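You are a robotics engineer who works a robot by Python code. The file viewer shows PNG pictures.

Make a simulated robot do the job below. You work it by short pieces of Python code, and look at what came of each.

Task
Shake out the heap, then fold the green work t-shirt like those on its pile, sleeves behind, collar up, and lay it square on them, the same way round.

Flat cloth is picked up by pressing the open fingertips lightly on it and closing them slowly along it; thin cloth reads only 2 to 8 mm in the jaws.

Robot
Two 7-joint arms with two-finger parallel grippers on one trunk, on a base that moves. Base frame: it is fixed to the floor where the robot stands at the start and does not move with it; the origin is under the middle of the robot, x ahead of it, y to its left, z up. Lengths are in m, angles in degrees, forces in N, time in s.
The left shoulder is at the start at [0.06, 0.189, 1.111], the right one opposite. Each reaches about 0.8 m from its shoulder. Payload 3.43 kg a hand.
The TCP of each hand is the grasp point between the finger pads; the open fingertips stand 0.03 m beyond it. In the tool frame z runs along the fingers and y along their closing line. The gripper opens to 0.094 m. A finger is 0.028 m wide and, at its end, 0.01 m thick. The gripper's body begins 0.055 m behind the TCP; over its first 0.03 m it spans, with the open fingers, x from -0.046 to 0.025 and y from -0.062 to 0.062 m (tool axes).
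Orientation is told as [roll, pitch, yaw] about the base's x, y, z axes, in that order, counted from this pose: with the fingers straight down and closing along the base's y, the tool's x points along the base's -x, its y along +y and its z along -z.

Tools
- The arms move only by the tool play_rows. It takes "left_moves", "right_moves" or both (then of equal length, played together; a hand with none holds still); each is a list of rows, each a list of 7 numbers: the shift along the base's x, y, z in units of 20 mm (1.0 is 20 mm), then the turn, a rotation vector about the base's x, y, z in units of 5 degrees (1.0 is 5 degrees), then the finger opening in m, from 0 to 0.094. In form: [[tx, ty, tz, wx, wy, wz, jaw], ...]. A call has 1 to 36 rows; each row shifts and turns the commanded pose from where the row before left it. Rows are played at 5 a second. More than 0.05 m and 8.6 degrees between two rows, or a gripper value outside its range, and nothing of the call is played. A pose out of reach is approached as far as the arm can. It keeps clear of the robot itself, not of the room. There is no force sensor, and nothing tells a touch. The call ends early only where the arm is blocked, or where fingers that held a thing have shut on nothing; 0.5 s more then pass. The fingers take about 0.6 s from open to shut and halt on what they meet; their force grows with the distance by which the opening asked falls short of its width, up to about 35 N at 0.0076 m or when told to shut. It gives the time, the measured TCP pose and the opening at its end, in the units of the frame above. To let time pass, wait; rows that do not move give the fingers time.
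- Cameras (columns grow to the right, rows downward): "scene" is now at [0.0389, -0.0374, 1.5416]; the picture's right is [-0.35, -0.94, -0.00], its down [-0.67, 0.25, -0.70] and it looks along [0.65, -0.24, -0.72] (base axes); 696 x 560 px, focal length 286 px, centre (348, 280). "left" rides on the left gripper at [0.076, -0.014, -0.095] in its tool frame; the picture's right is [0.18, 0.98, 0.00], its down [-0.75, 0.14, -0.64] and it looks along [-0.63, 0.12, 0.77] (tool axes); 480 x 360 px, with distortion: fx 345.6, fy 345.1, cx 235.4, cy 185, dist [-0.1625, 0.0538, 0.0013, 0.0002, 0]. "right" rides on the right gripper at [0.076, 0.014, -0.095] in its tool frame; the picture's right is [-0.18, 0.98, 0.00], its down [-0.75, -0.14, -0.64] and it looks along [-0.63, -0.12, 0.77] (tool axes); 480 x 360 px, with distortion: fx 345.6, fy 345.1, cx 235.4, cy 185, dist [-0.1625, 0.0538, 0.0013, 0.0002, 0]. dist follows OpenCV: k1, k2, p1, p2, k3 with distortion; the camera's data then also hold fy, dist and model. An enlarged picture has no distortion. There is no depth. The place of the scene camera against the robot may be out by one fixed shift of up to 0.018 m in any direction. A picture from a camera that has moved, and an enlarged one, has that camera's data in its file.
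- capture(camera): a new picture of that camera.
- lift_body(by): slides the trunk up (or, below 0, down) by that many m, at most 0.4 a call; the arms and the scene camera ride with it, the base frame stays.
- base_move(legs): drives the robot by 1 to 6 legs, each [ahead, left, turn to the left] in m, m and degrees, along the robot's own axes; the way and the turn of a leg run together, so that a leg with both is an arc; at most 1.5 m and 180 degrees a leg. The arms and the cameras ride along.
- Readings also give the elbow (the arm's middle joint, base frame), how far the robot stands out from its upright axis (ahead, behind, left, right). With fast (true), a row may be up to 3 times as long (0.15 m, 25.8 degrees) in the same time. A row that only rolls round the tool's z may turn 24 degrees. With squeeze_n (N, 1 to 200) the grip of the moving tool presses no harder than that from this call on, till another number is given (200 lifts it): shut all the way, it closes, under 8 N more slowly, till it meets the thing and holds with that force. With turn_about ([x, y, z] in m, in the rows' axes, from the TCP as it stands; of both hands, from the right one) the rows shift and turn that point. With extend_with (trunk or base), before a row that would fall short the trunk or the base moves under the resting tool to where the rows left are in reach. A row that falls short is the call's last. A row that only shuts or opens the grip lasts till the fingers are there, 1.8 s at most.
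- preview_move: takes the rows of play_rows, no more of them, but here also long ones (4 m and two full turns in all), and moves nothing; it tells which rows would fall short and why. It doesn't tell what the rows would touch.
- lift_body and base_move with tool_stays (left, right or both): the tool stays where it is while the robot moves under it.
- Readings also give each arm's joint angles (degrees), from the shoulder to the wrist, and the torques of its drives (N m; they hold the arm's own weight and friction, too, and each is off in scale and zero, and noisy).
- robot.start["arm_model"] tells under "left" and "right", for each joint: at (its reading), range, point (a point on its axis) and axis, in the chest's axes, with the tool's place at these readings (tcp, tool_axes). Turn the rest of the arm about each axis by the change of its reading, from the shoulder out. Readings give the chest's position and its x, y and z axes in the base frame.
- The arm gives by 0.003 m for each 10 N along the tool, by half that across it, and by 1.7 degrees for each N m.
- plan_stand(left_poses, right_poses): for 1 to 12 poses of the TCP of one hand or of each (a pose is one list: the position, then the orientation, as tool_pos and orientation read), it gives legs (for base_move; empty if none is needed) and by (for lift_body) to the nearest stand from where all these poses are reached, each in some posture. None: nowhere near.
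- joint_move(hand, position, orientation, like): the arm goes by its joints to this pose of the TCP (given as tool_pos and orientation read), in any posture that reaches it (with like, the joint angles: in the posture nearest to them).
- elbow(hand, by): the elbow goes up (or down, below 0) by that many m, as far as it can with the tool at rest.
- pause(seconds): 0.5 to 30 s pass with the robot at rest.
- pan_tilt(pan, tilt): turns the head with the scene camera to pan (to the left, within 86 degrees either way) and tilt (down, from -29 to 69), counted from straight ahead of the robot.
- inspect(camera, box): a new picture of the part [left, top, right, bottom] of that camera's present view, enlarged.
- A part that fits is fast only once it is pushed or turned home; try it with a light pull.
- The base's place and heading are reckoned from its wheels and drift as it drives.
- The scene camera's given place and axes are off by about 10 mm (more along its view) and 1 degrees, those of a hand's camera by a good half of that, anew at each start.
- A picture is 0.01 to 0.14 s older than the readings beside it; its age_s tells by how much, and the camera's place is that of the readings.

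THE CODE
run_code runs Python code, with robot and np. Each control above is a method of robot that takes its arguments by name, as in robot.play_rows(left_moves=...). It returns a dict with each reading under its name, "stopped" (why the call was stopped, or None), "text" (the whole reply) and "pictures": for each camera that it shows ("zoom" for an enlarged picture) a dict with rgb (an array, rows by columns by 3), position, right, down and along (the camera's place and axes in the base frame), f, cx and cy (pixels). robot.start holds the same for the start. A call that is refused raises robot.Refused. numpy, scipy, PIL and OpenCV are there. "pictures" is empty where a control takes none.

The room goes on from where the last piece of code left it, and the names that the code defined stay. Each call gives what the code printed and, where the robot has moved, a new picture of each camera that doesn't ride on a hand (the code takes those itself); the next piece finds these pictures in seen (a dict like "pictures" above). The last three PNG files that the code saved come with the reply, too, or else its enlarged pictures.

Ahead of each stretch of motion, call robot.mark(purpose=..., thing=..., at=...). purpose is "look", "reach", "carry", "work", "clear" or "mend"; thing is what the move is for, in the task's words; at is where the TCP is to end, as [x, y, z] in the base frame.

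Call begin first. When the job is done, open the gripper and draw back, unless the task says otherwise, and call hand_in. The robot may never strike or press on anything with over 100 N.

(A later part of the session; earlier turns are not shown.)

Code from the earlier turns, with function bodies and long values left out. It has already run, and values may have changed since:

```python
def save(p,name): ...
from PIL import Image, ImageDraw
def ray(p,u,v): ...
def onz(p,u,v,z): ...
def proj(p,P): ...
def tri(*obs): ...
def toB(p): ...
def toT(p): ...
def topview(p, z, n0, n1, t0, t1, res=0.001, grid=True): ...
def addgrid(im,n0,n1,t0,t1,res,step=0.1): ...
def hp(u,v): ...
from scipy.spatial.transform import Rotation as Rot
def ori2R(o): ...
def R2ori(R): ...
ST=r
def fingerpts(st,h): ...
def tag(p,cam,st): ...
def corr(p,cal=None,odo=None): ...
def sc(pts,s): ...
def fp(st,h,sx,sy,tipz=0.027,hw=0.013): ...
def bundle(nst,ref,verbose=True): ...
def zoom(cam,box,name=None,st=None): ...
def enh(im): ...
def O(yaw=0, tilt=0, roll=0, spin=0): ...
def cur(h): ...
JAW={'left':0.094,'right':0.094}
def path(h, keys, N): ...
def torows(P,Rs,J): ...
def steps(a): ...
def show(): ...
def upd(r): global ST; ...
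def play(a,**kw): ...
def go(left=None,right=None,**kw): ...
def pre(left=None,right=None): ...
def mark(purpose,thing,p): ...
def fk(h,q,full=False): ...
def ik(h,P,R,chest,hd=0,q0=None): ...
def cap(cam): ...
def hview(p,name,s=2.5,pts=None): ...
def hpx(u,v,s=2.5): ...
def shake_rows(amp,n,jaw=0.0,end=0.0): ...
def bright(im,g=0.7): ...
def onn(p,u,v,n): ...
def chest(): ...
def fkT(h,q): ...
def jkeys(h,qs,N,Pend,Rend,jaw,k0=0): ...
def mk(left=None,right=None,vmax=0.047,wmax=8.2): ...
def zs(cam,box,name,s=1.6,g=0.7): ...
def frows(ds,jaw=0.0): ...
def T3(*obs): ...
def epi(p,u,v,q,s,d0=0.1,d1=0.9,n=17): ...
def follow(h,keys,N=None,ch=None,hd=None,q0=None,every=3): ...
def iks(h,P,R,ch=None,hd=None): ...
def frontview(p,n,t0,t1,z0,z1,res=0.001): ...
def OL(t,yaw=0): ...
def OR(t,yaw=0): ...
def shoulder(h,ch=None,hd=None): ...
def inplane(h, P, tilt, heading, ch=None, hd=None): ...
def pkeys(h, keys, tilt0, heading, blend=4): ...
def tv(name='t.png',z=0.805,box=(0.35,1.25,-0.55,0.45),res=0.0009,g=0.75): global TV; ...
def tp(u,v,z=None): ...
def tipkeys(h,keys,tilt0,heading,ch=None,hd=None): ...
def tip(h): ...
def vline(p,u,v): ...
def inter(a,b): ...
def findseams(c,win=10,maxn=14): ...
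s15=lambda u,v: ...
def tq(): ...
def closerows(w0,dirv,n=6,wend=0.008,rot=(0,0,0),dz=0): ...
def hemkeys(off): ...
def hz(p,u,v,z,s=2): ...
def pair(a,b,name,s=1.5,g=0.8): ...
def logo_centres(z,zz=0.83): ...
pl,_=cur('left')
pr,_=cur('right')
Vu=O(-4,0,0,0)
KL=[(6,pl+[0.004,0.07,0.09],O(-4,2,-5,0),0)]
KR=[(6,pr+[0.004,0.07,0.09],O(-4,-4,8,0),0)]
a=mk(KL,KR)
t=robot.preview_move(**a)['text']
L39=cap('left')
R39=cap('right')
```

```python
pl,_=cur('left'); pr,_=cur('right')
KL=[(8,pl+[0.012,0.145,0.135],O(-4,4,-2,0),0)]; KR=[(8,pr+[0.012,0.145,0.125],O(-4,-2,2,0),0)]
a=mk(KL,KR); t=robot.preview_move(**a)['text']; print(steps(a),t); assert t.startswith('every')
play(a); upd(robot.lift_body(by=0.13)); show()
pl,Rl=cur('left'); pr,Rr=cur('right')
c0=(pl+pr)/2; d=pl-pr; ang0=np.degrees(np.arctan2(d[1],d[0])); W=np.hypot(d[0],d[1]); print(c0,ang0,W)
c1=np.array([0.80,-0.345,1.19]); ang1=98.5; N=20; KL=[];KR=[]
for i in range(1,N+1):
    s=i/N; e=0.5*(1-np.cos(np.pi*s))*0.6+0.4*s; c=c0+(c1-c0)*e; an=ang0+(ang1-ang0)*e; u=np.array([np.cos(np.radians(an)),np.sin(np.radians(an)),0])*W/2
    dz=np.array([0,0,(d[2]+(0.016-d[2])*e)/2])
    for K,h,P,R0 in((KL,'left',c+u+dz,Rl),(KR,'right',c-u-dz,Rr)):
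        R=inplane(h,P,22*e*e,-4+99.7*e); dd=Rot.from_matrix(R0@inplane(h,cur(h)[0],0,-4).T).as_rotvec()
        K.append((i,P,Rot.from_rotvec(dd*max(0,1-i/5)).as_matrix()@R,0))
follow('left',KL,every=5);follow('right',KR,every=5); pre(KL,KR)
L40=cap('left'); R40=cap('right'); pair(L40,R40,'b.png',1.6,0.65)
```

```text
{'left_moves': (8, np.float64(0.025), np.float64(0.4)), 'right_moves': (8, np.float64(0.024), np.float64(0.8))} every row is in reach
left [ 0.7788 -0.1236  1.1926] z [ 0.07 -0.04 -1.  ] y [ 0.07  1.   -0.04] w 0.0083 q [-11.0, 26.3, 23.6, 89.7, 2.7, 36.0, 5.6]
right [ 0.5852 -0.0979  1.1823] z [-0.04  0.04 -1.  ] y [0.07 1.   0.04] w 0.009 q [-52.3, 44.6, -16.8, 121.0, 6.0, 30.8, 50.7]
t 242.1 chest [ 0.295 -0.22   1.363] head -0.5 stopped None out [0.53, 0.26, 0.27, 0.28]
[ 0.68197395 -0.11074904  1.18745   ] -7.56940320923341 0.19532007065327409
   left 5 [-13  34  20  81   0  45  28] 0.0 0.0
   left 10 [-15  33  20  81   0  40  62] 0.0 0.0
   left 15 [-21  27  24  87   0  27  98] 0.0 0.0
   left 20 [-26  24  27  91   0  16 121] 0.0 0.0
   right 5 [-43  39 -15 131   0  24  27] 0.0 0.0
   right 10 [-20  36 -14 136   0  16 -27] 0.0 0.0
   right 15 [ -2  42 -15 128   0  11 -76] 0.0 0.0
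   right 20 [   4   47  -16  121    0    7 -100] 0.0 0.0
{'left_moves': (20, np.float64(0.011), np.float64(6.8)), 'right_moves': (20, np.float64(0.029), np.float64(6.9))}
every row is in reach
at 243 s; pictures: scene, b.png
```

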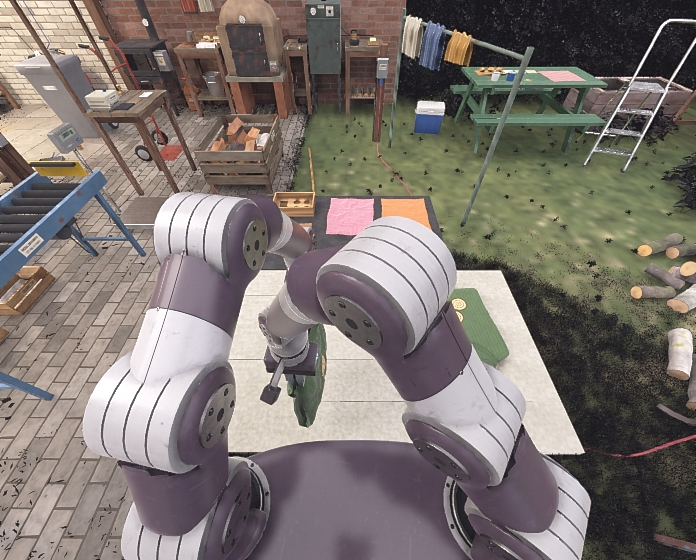

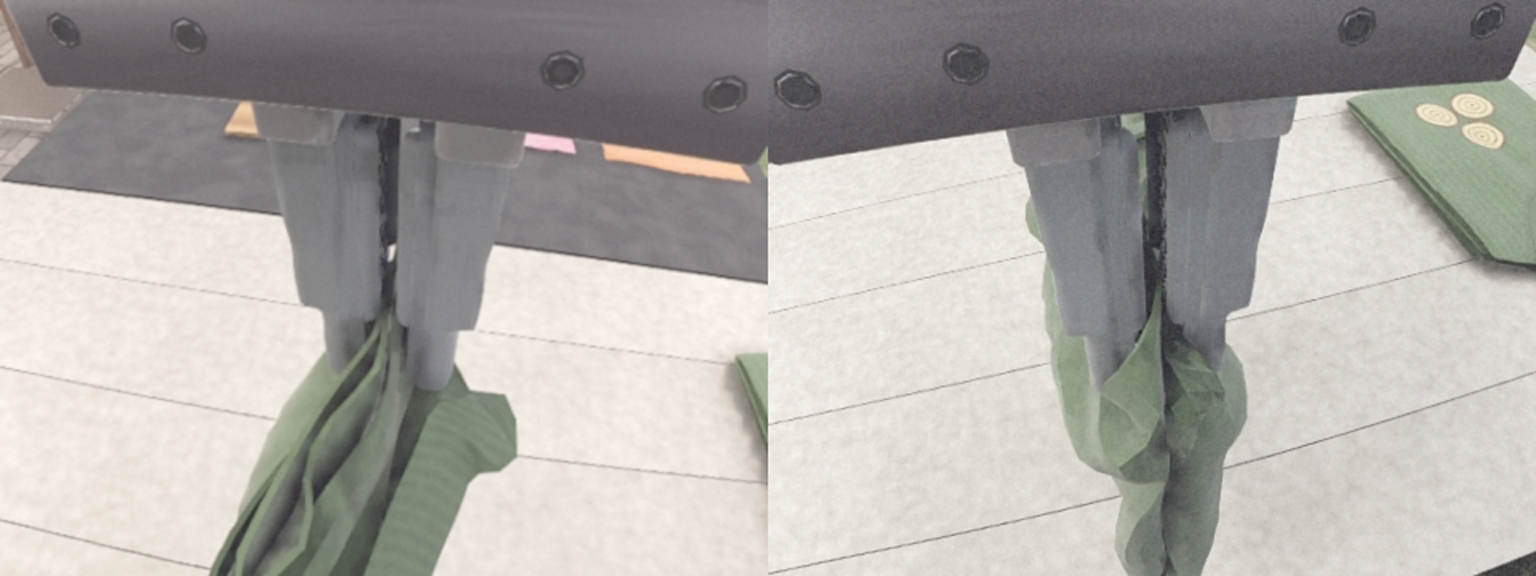

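```python
KL=[];KR=[]
for i in range(1,N+1):
    s=i/N; e=0.5*(1-np.cos(np.pi*s))*0.6+0.4*s; c=c0+(c1-c0)*e; an=ang0+(ang1-ang0)*e; u=np.array([np.cos(np.radians(an)),np.sin(np.radians(an)),0])*W/2
    dz=np.array([0,0,(d[2]+(0.016-d[2])*e)/2])
    for K,h,P,R0 in((KL,'left',c+u+dz,Rl),(KR,'right',c-u-dz,Rr)):
        R=inplane(h,P,15*e*e,-4+99.7*e); dd=Rot.from_matrix(R0@inplane(h,cur(h)[0],0,-4).T).as_rotvec()
        K.append((i,P,Rot.from_rotvec(dd*max(0,1-i/5)).as_matrix()@R,0))
a=mk(KL,KR); t=robot.preview_move(**a)['text']; print(steps(a),t); assert t.startswith('every')
mark('carry','folded green t-shirt to its pile',(0.87,-0.72,1.18))
play(a)
upd(robot.base_move(legs=[[0.06,-0.275,0]])); STN=9; show()
Z41=zs('scene',[290,240,480,420],'z.png',1.8)
L41=cap('left'); R41=cap('right'); pair(L41,R41,'b.png',1.6,0.65)
```

```text
{'left_moves': (20, np.float64(0.011), np.float64(6.7)), 'right_moves': (20, np.float64(0.029), np.float64(6.8))} every row is in reach
left [ 0.8433 -0.5348  1.198 ] z [ 0.23 -0.12 -0.97] y [-0.97 -0.08 -0.22] w 0.0078 q [-26.2, 27.9, 23.9, 86.2, -0.1, 27.1, 121.2]
right [ 0.8696 -0.7274  1.1828] z [ 0.26 -0.02 -0.97] y [-0.96 -0.09 -0.25] w 0.009 q [3.2, 45.7, -12.6, 113.2, -0.4, 18.6, -99.1]
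t 251.0 chest [ 0.353 -0.502  1.363] head -1.2 stopped None out [0.56, 0.26, 0.27, 0.32]
at 252 s; pictures: scene, z.png, b.png
```

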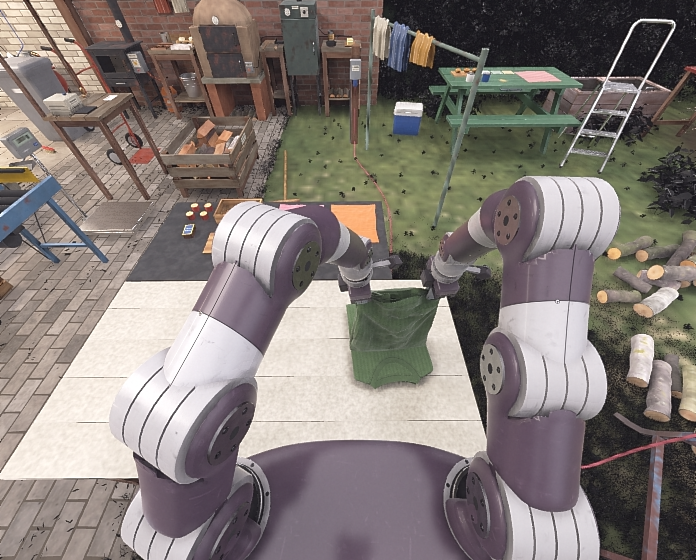

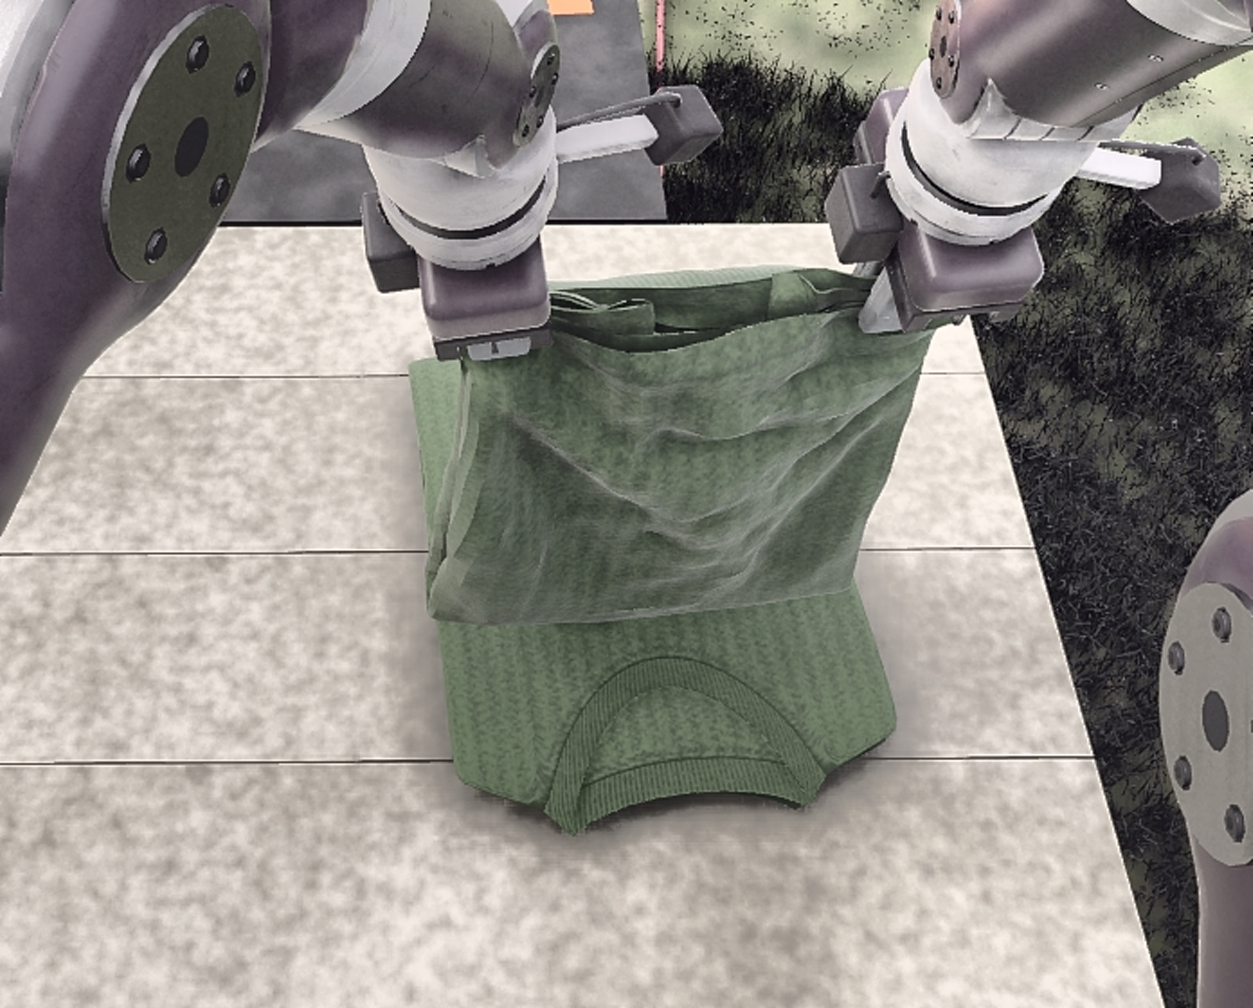

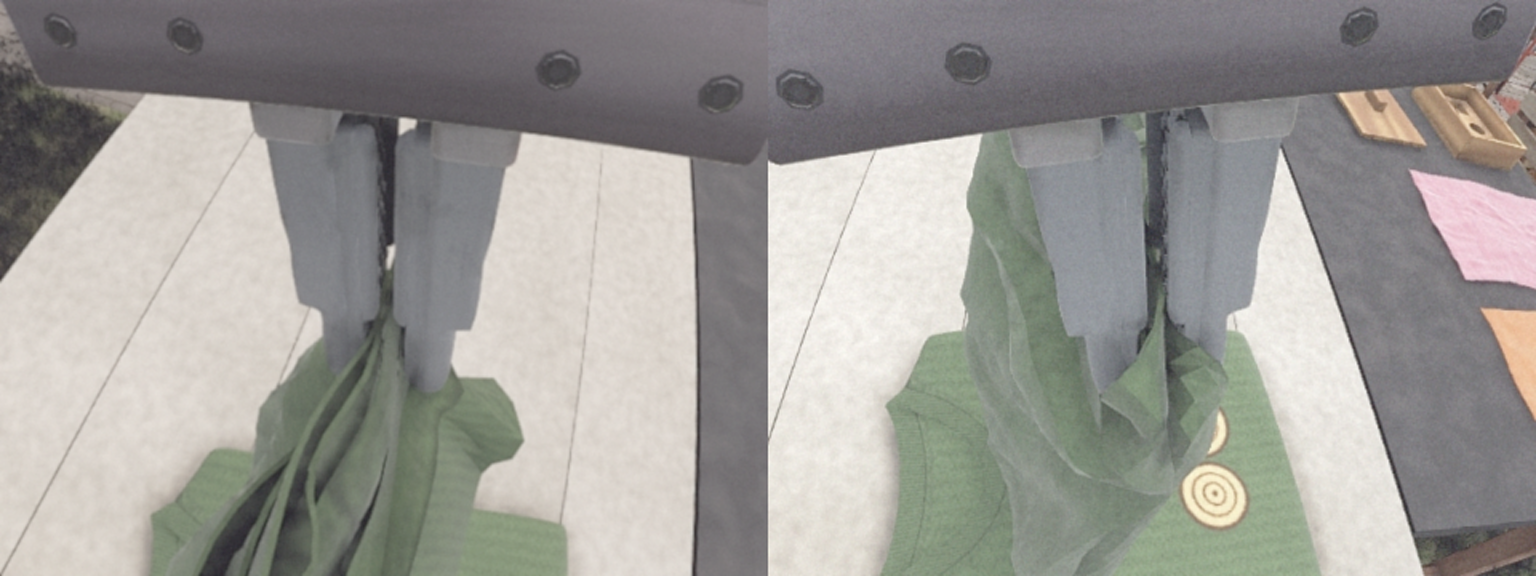

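```python
Z41=zs('scene',[335,280,455,400],'z.png',1.8)
Image.fromarray(bright(topview(Z41,0.83,0.68,1.18,-0.88,-0.42,0.0005))).save('pile.png')
s=1.6
print('L cam pile',hz(L41,210,449,0.83,s),hz(L41,153,514,0.83,s),hz(L41,565,523,0.83,s))
print('R cam pile',hz(R41,928-768,335,0.83,s),hz(R41,888-768,405,0.83,s),hz(R41,1250-768,335,0.83,s),hz(R41,1215-768,492,0.83,s),hz(R41,1320-768,570,0.83,s))
print(tip('left'),tip('right'))
```

```text
L cam pile [ 0.7577 -0.5216  0.83  ] [ 0.7362 -0.5843  0.83  ] [ 1.0696 -0.4896  0.83  ]
R cam pile [ 0.7639 -0.5208  0.83  ] [ 0.7416 -0.592   0.83  ] [ 1.0815 -0.4973  0.83  ] [ 1.0159 -0.6625  0.83  ] [ 1.0991 -0.7334  0.83  ]
[ 0.84966125 -0.53805083  1.17092941] [ 0.87674725 -0.7279729   1.15574228]
at 252 s; pictures: z.png, pile.png
```

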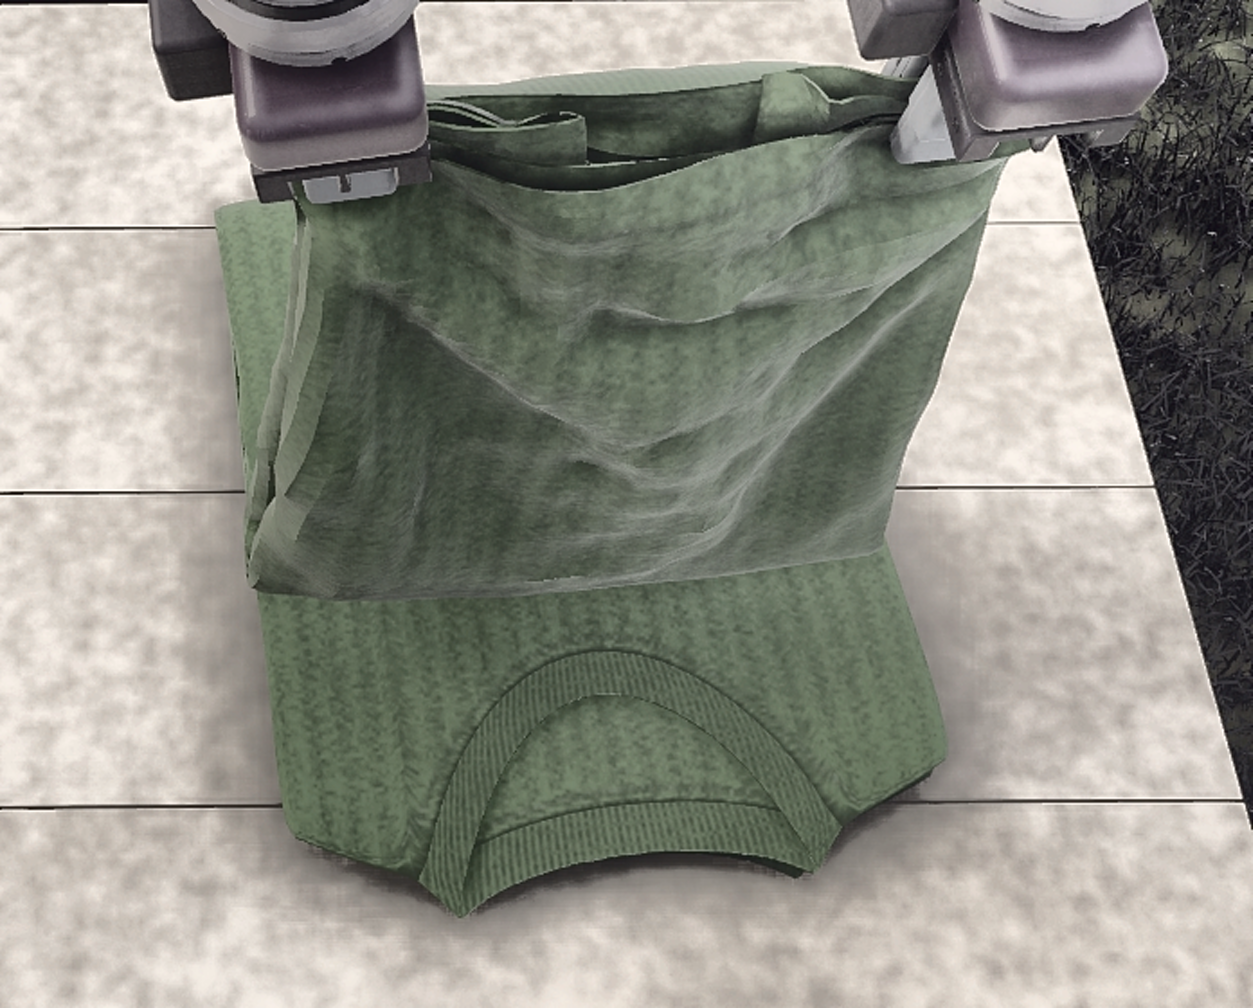

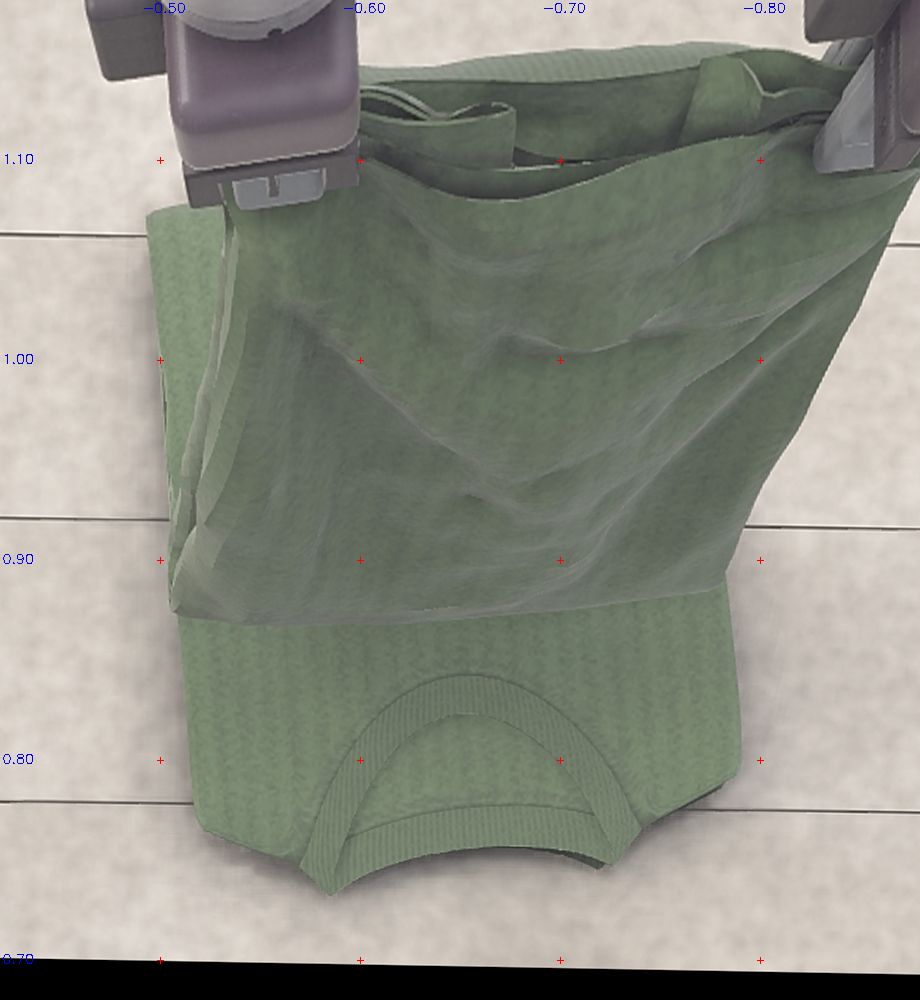

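```python
an=np.radians(5.2); U=np.array([np.cos(an),np.sin(an),0]); Vv=np.array([-np.sin(an),np.cos(an),0]); F=np.array([1.087,-0.629,0])
def PP(back,side,z): return F-back*U+side*Vv+np.array([0,0,z])
hw=0.097
kl=[(7,PP(0.03,hw,1.15),38,0),(11,PP(-0.005,hw,1.118),42,0),(15,PP(0.035,hw,1.085),40,0),(30,PP(0.255,hw,0.875),36,0)]
kr=[(7,PP(0.03,-hw,1.134),34,0),(11,PP(-0.005,-hw,1.102),38,0),(15,PP(0.035,-hw,1.069),36,0),(30,PP(0.24,-hw,0.873),36,0)]
KL=pkeys('left',tipkeys('left',kl,15,95.2),15,95.2); KR=pkeys('right',tipkeys('right',kr,15,95.2),15,95.2)
follow('left',KL,every=5);follow('right',KR,every=5)
a=mk(KL,KR); t=robot.preview_move(**a)['text']; print(steps(a),t); assert t.startswith('every')
mark('carry','folded green t-shirt, laying it on its pile',KR[-1][1])
play(a); show()
S42=tv(box=(0.68,1.18,-0.88,-0.42),res=0.0005,z=0.84)
L42=cap('left'); R42=cap('right'); pair(L42,R42,'b.png',1.8,0.7)
```

```text
left 5 [-19  48  18  63   0  16 112] 0.0 0.0
   left 10 [-17  64  14  48   0  12 109] 0.0 0.0
   left 15 [-18  61  19  55  -1   4 111] 0.0 0.0
   left 20 [-21  57  30  61   1  -6 112] 0.0 0.0
   left 25 [-24  59  38  66   0 -19 115] 0.0 0.0
   left 30 [-30  68  43  64   0 -32 120] 0.0 0.0
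   right 5 [  2  66 -16  85   0  16 -98] 0.0 0.0
   right 10 [  2  80 -17  65   0  14 -98] 0.0 0.0
   right 15 [  2  78 -14  75   0   5 -98] 0.0 0.0
   right 20 [  3  75  -8  88   0 -11 -98] 0.0 0.0
   right 25 [  4  78  -2  96   0 -28 -99] 0.0 0.0
   right 30 [   6   87    4   97    0  -44 -101] 0.0 0.0
{'left_moves': (30, np.float64(0.038), np.float64(4.7)), 'right_moves': (30, np.float64(0.036), np.float64(3.7))} every row is in reach
left [ 0.8093 -0.5453  0.8977] z [ 0.51 -0.3  -0.81] y [-0.86 -0.07 -0.51] w 0.0078 q [-29.6, 68.5, 42.5, 65.1, 0.7, -32.2, 119.6]
right [ 0.8396 -0.7435  0.8953] z [ 0.59 -0.07 -0.81] y [-0.81 -0.09 -0.58] w 0.009 q [5.9, 83.7, 10.4, 93.2, 0.3, -43.6, -101.2]
t 258.1 chest [ 0.353 -0.501  1.363] head -1.2 stopped None out [0.52, 0.26, 0.28, 0.33]
at 258 s; pictures: scene, t.png, b.png
```

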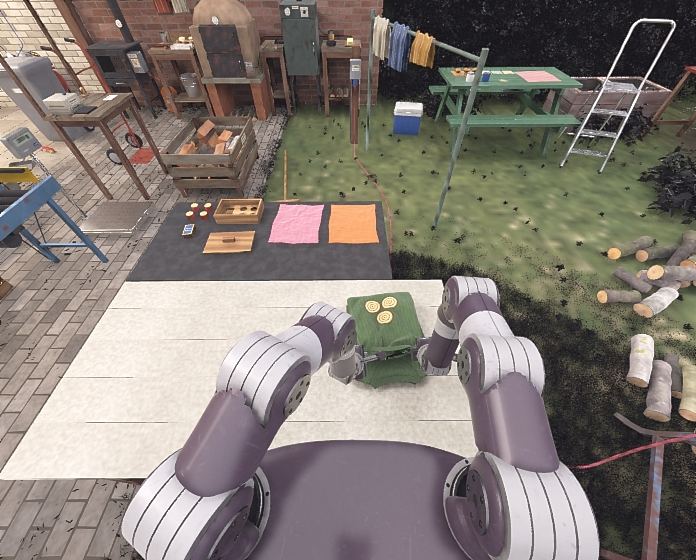

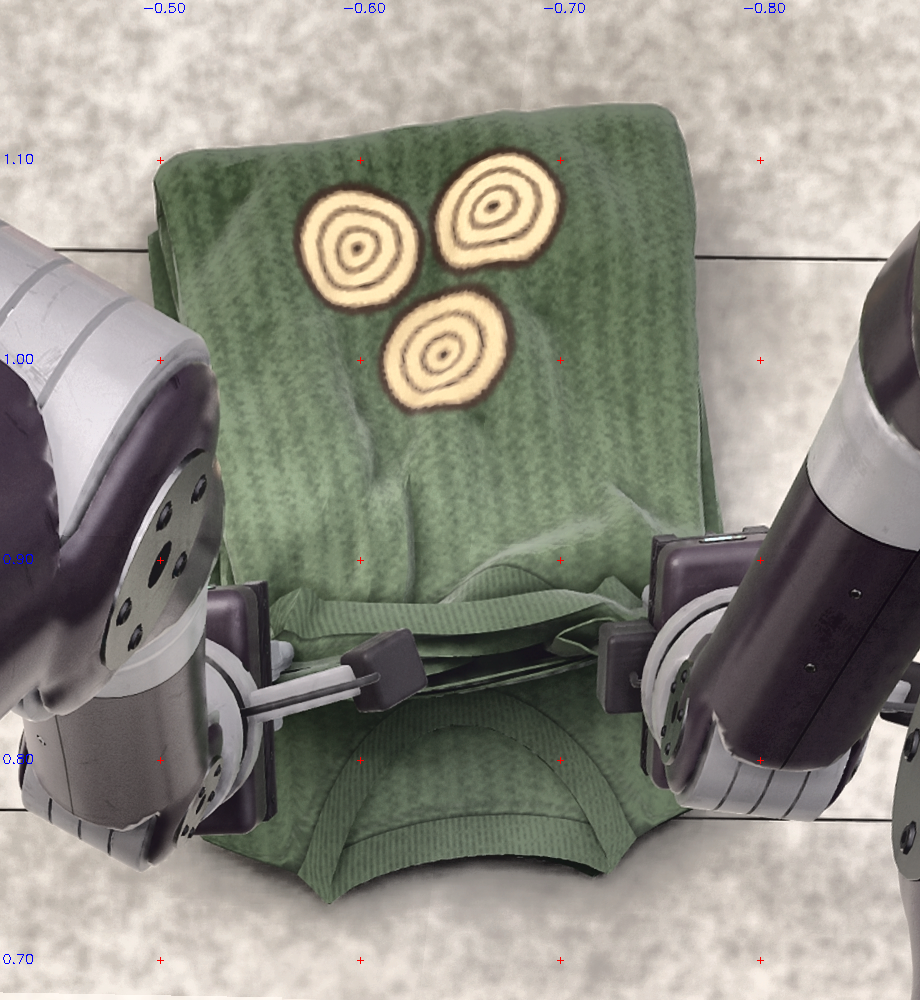

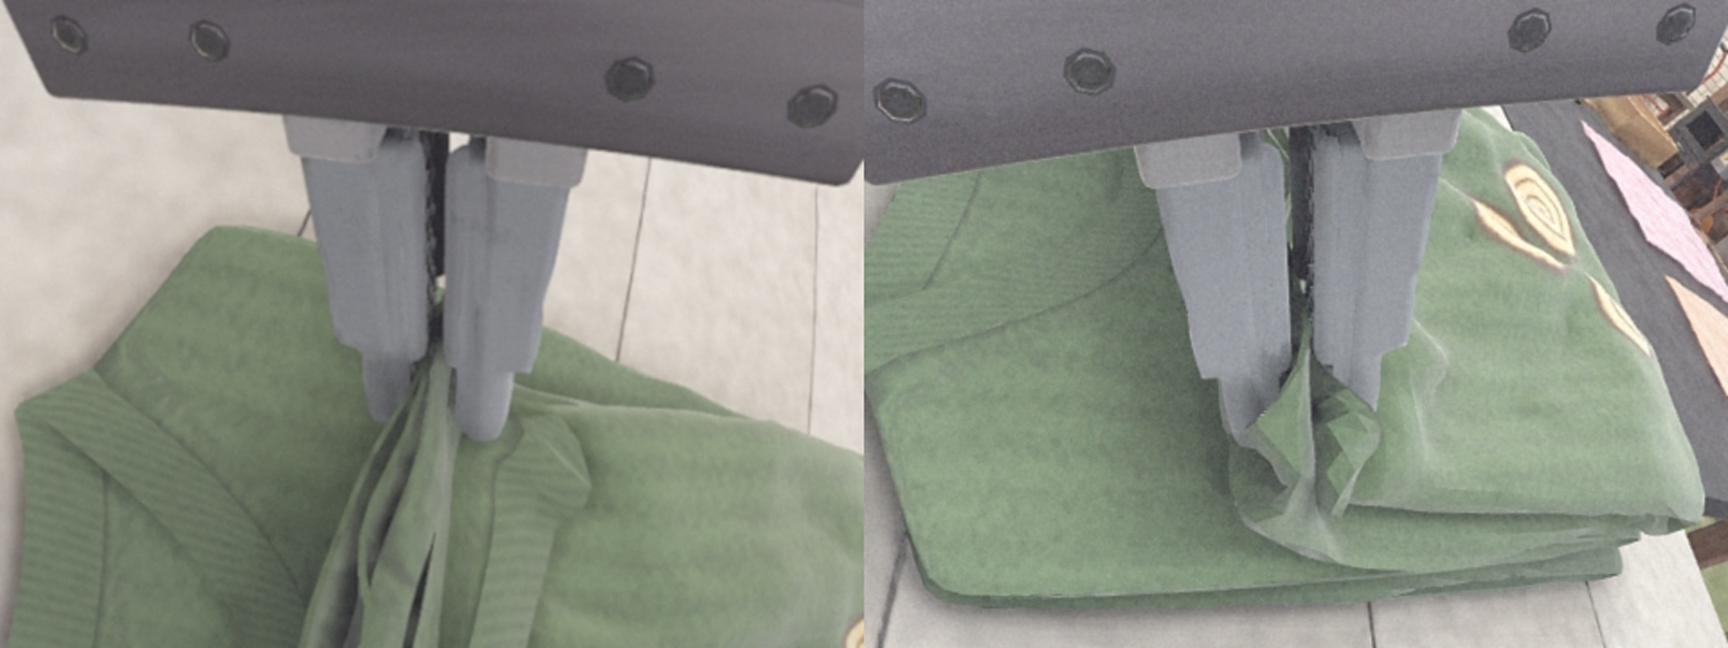

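```python
show()
p=tv('t.png',z=0.84,box=(0.62,1.18,-0.92,-0.36),res=0.0006)
c=cap('scene')
from PIL import Image
Image.fromarray(c['rgb']).resize((1392,1120)).save('s.png')
import inspect as _i
```

```text
left [ 0.8093 -0.5453  0.8977] z [ 0.51 -0.3  -0.81] y [-0.86 -0.07 -0.51] w 0.0078 q [-29.6, 68.5, 42.5, 65.1, 0.7, -32.2, 119.6]
right [ 0.8396 -0.7435  0.8953] z [ 0.59 -0.07 -0.81] y [-0.81 -0.09 -0.58] w 0.009 q [5.9, 83.7, 10.4, 93.2, 0.3, -43.6, -101.2]
t 258.1 chest [ 0.353 -0.501  1.363] head -1.2 stopped None out [0.52, 0.26, 0.28, 0.33]
at 258 s; pictures: t.png, s.png
```

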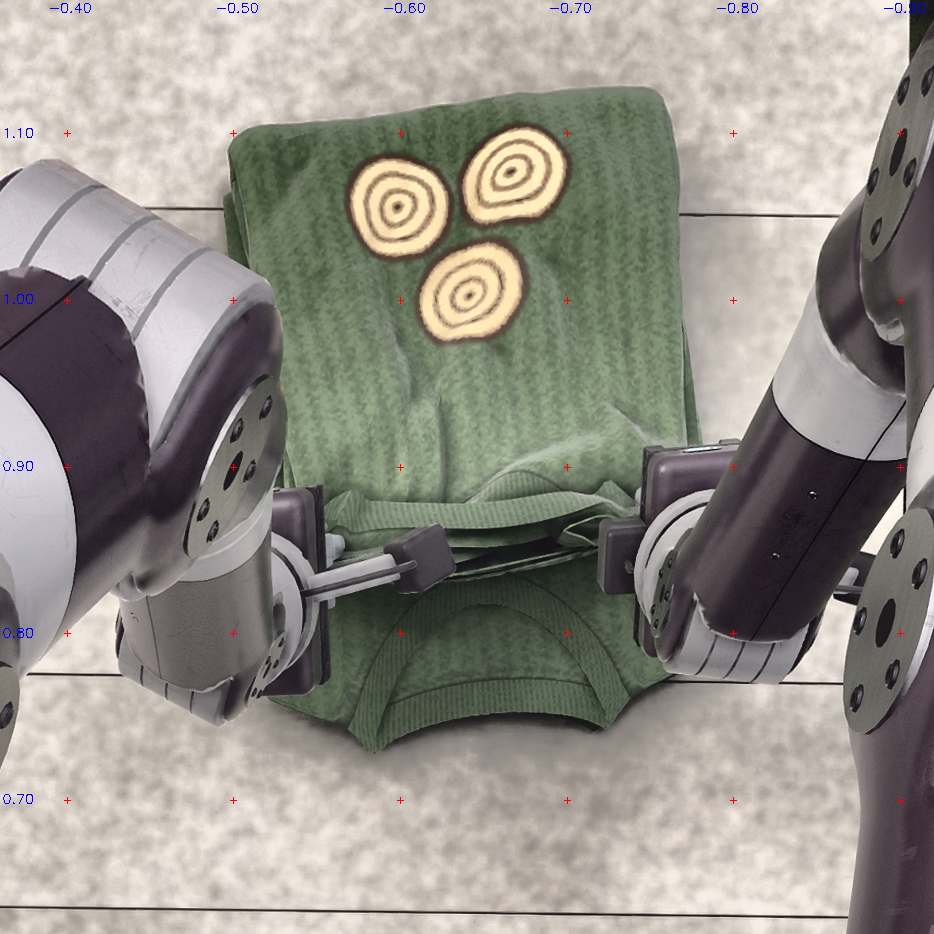

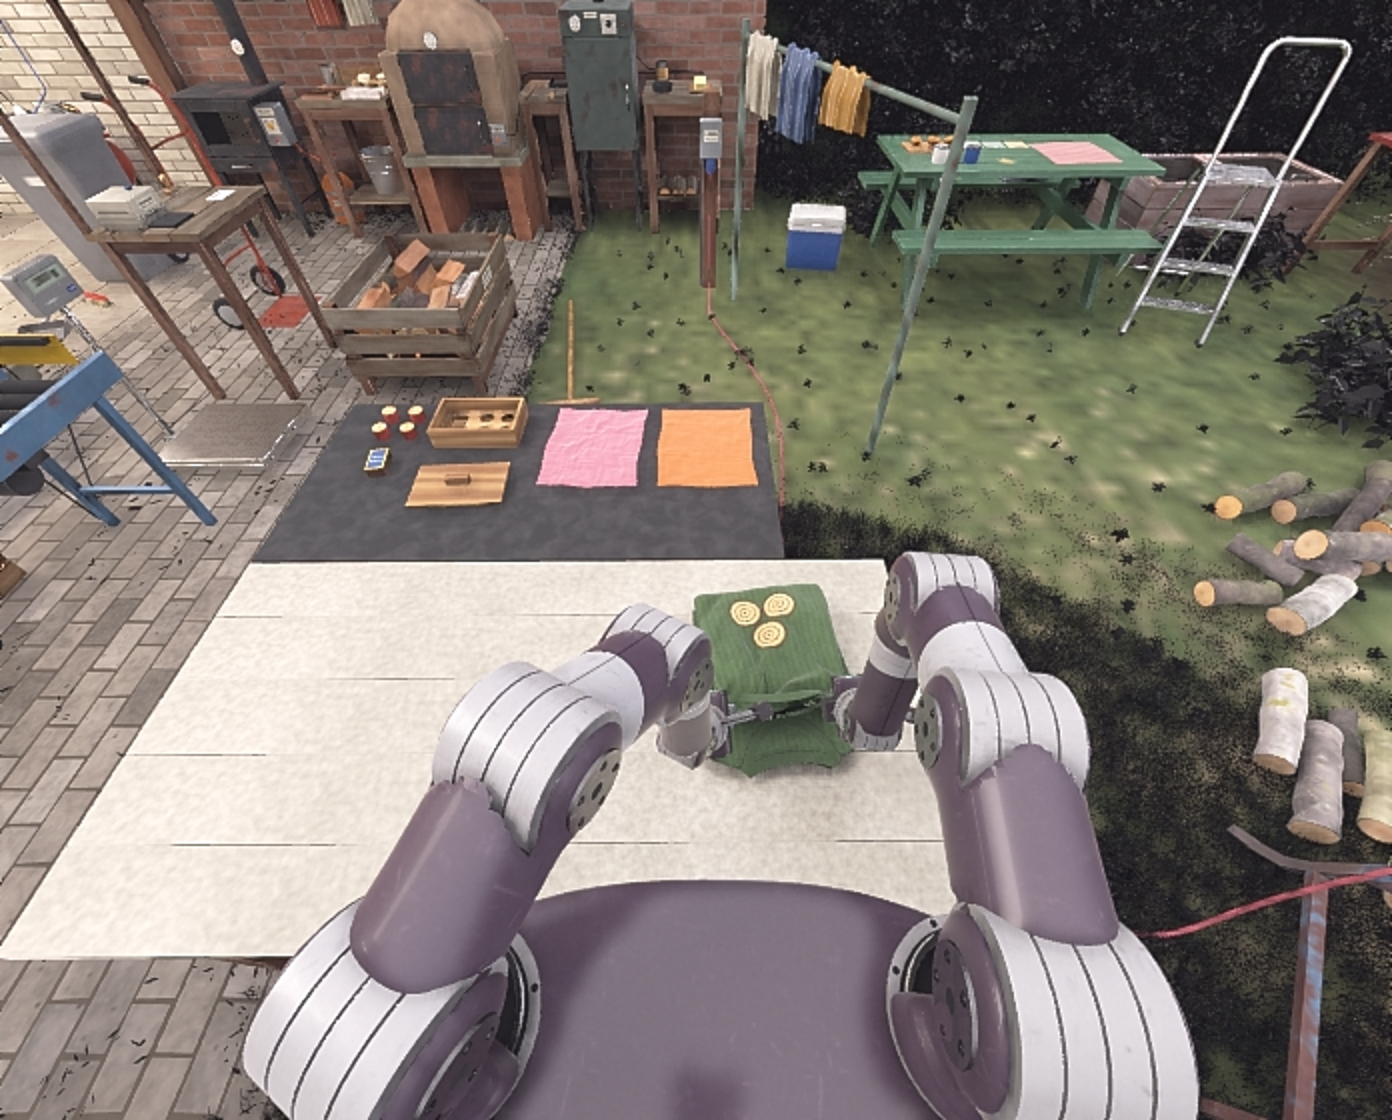

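```python
L=cap('left');R=cap('right')
pair(L,R,'p.png',s=2,g=0.8)
s=cap('scene')
zs('scene',[335,280,445,400],'z.png',1.5) if False else None
z=zoom('scene',[335,283,445,393]); Image.fromarray(bright(z['rgb'],0.75)).resize((1100,1100)).save('z.png')
print(tip('left'),tip('right'),F,U,Vv)
print(toT(L['position']),toT(R['position']))
```

```text
[ 0.82347828 -0.5535947   0.87502982] [ 0.85600943 -0.74557455  0.87271235] [ 1.087 -0.629  0.   ] [0.9958844  0.09063258 0.        ] [-0.09063258  0.9958844   0.        ]
[ 0.76593971 -0.59184225  1.00281045] [ 0.77914446 -0.81465957  0.97180958]
at 258 s; pictures: p.png, z.png
```

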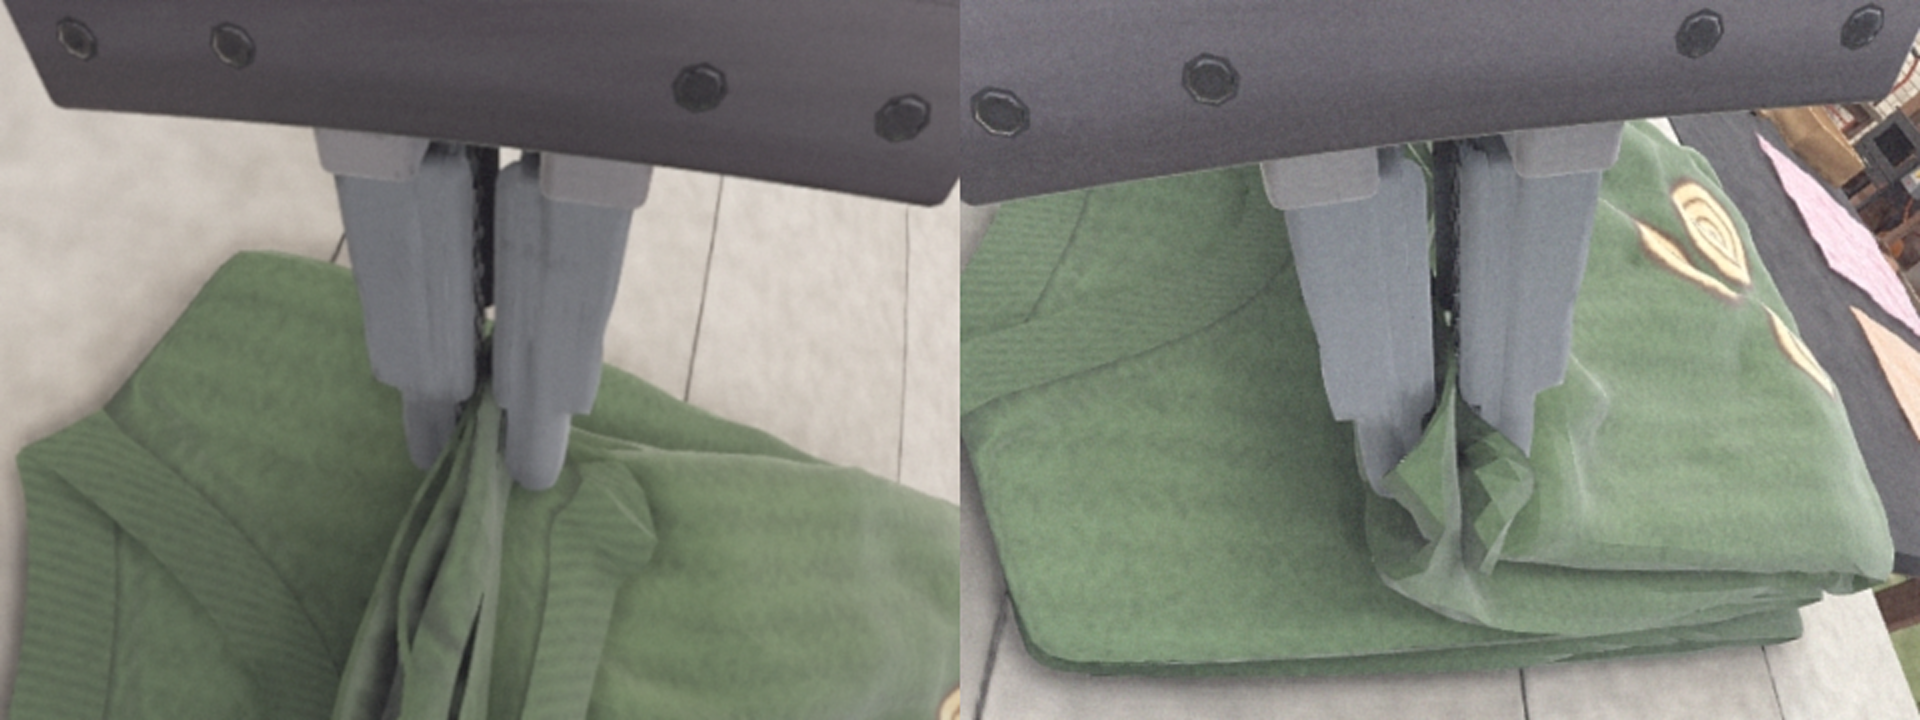

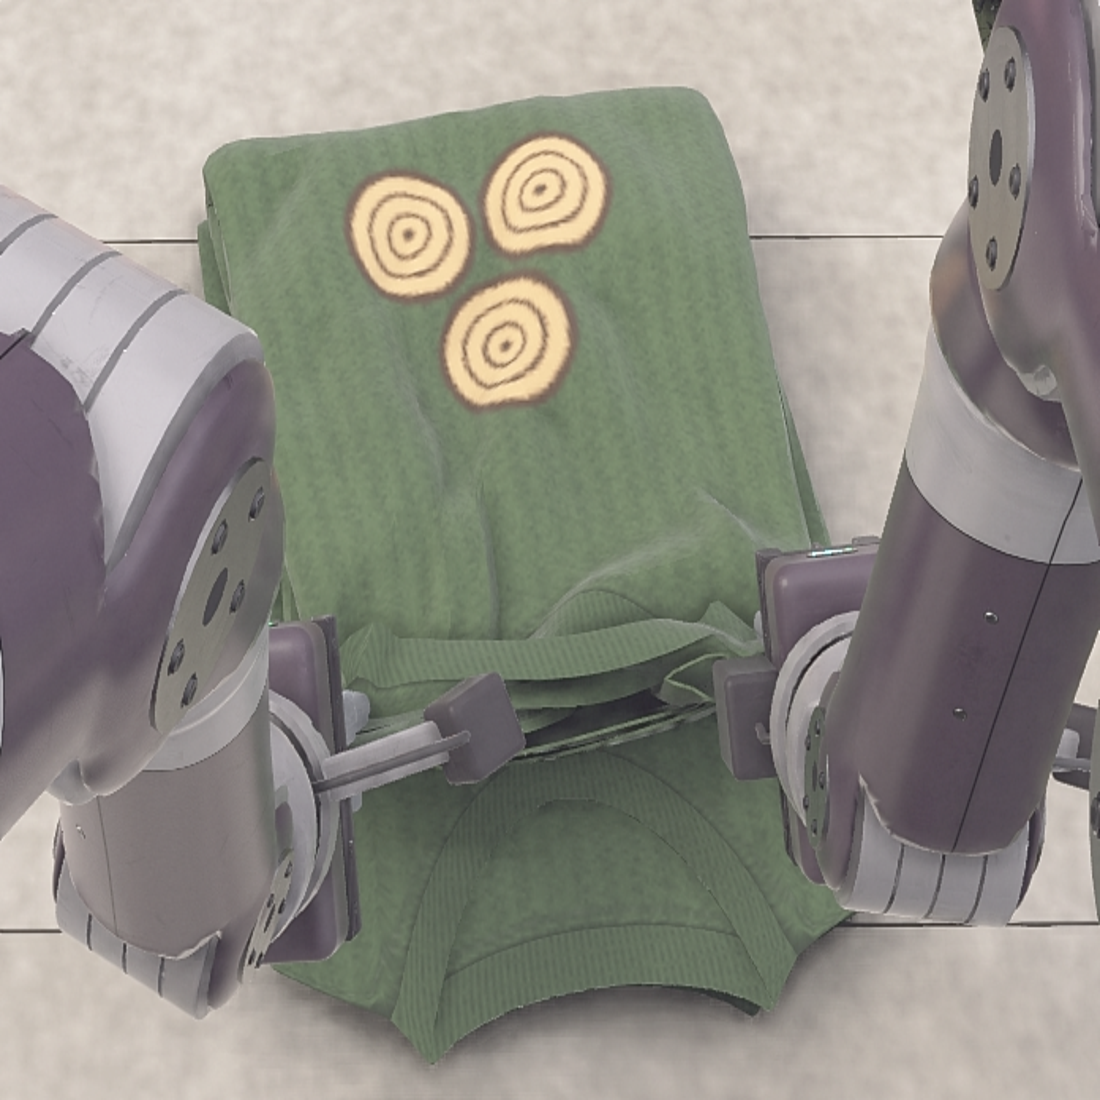

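```python
zr=zoom('right',[0,0,140,200])
im=zr['rgb'][::-1,::-1]; print(im.shape)
Image.fromarray(bright(np.ascontiguousarray(im),0.8)).resize((im.shape[1]*3//2,im.shape[0]*3//2)).save('p.png')
for z in (0.82,0.83,0.84,0.85,0.86):
    print(z,'mine',hz(R,1888-960,570,z),'pile',hz(R,1800-960,612,z), 'pile near',hz(R,1040-960,655,z))
s=cap('scene')
for z in (0.83,0.84,0.85,0.86):
    for P in ((1.103,-0.507),(1.128,-0.75)):
        uv=proj(s,np.array([toB((P[0],P[1],0.84))]))[0]
        print(z,np.round(toT(onz(s,uv[0],uv[1],z)),4),end=' ')
    print()
```

```text
(358, 480, 3)
0.82 mine [ 1.2119 -0.7285  0.82  ] pile [ 1.0875 -0.7574  0.82  ] pile near [ 0.7946 -0.7847  0.82  ]
0.83 mine [ 1.1834 -0.7342  0.83  ] pile [ 1.0671 -0.7611  0.83  ] pile near [ 0.7936 -0.7867  0.83  ]
0.84 mine [ 1.1549 -0.7399  0.84  ] pile [ 1.0468 -0.7649  0.84  ] pile near [ 0.7926 -0.7887  0.84  ]
0.85 mine [ 1.1264 -0.7455  0.85  ] pile [ 1.0265 -0.7687  0.85  ] pile near [ 0.7916 -0.7906  0.85  ]
0.86 mine [ 1.0979 -0.7512  0.86  ] pile [ 1.0062 -0.7725  0.86  ] pile near [ 0.7906 -0.7926  0.86  ]
0.83 [ 1.1105 -0.5072  0.83  ] 0.83 [ 1.1358 -0.7528  0.83  ] 
0.84 [ 1.103 -0.507  0.84 ] 0.84 [ 1.128 -0.75   0.84 ] 
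0.85 [ 1.0955 -0.5068  0.85  ] 0.85 [ 1.1202 -0.7472  0.85  ] 
0.86 [ 1.088  -0.5067  0.86  ] 0.86 [ 1.1125 -0.7445  0.86  ]
at 258 s; pictures: p.png
```

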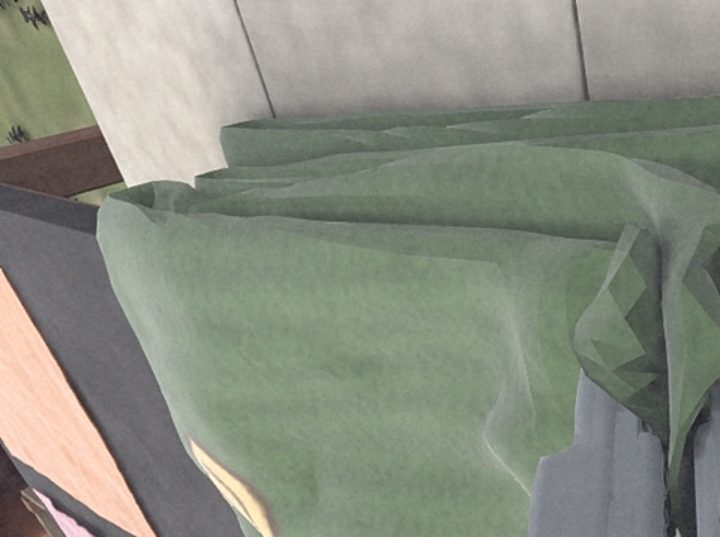

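```python
def bs(P): d=np.array(P)-F; return round(float(-d@U),4),round(float(d@Vv),4),round(float(P[2]),4)
print(bs(tip('left')),bs(tip('right')))
KL=pkeys('left',tipkeys('left',[(4,PP(0.274,0.098,0.869),38,0),(7,PP(0.284,0.098,0.853),40,0)],36,95.2),36,95.2)
KR=pkeys('right',tipkeys('right',[(4,PP(0.259,-0.097,0.868),38,0),(7,PP(0.269,-0.097,0.853),40,0)],36,95.2),36,95.2)
a=mk(KL,KR); t=robot.preview_move(**a)['text']; print(t[:200]); print(JAW)
assert t.startswith('every')
mark('carry','green work t-shirt',KL[-1][1]); play(a)
p=tv('t.png',z=0.84,box=(0.62,1.18,-0.92,-0.36),res=0.0006)
L=cap('left');R=cap('right'); pair(L,R,'p.png',s=2,g=0.8)
print(bs(tip('left')),bs(tip('right')))
```

```text
(0.2556, 0.099, 0.875) (0.2406, -0.0952, 0.8727)
every row is in reach
{'left': 0.0, 'right': 0.0}
(0.2837, 0.0978, 0.8535) (0.269, -0.0969, 0.8538)
at 262 s; pictures: scene, t.png, p.png
```

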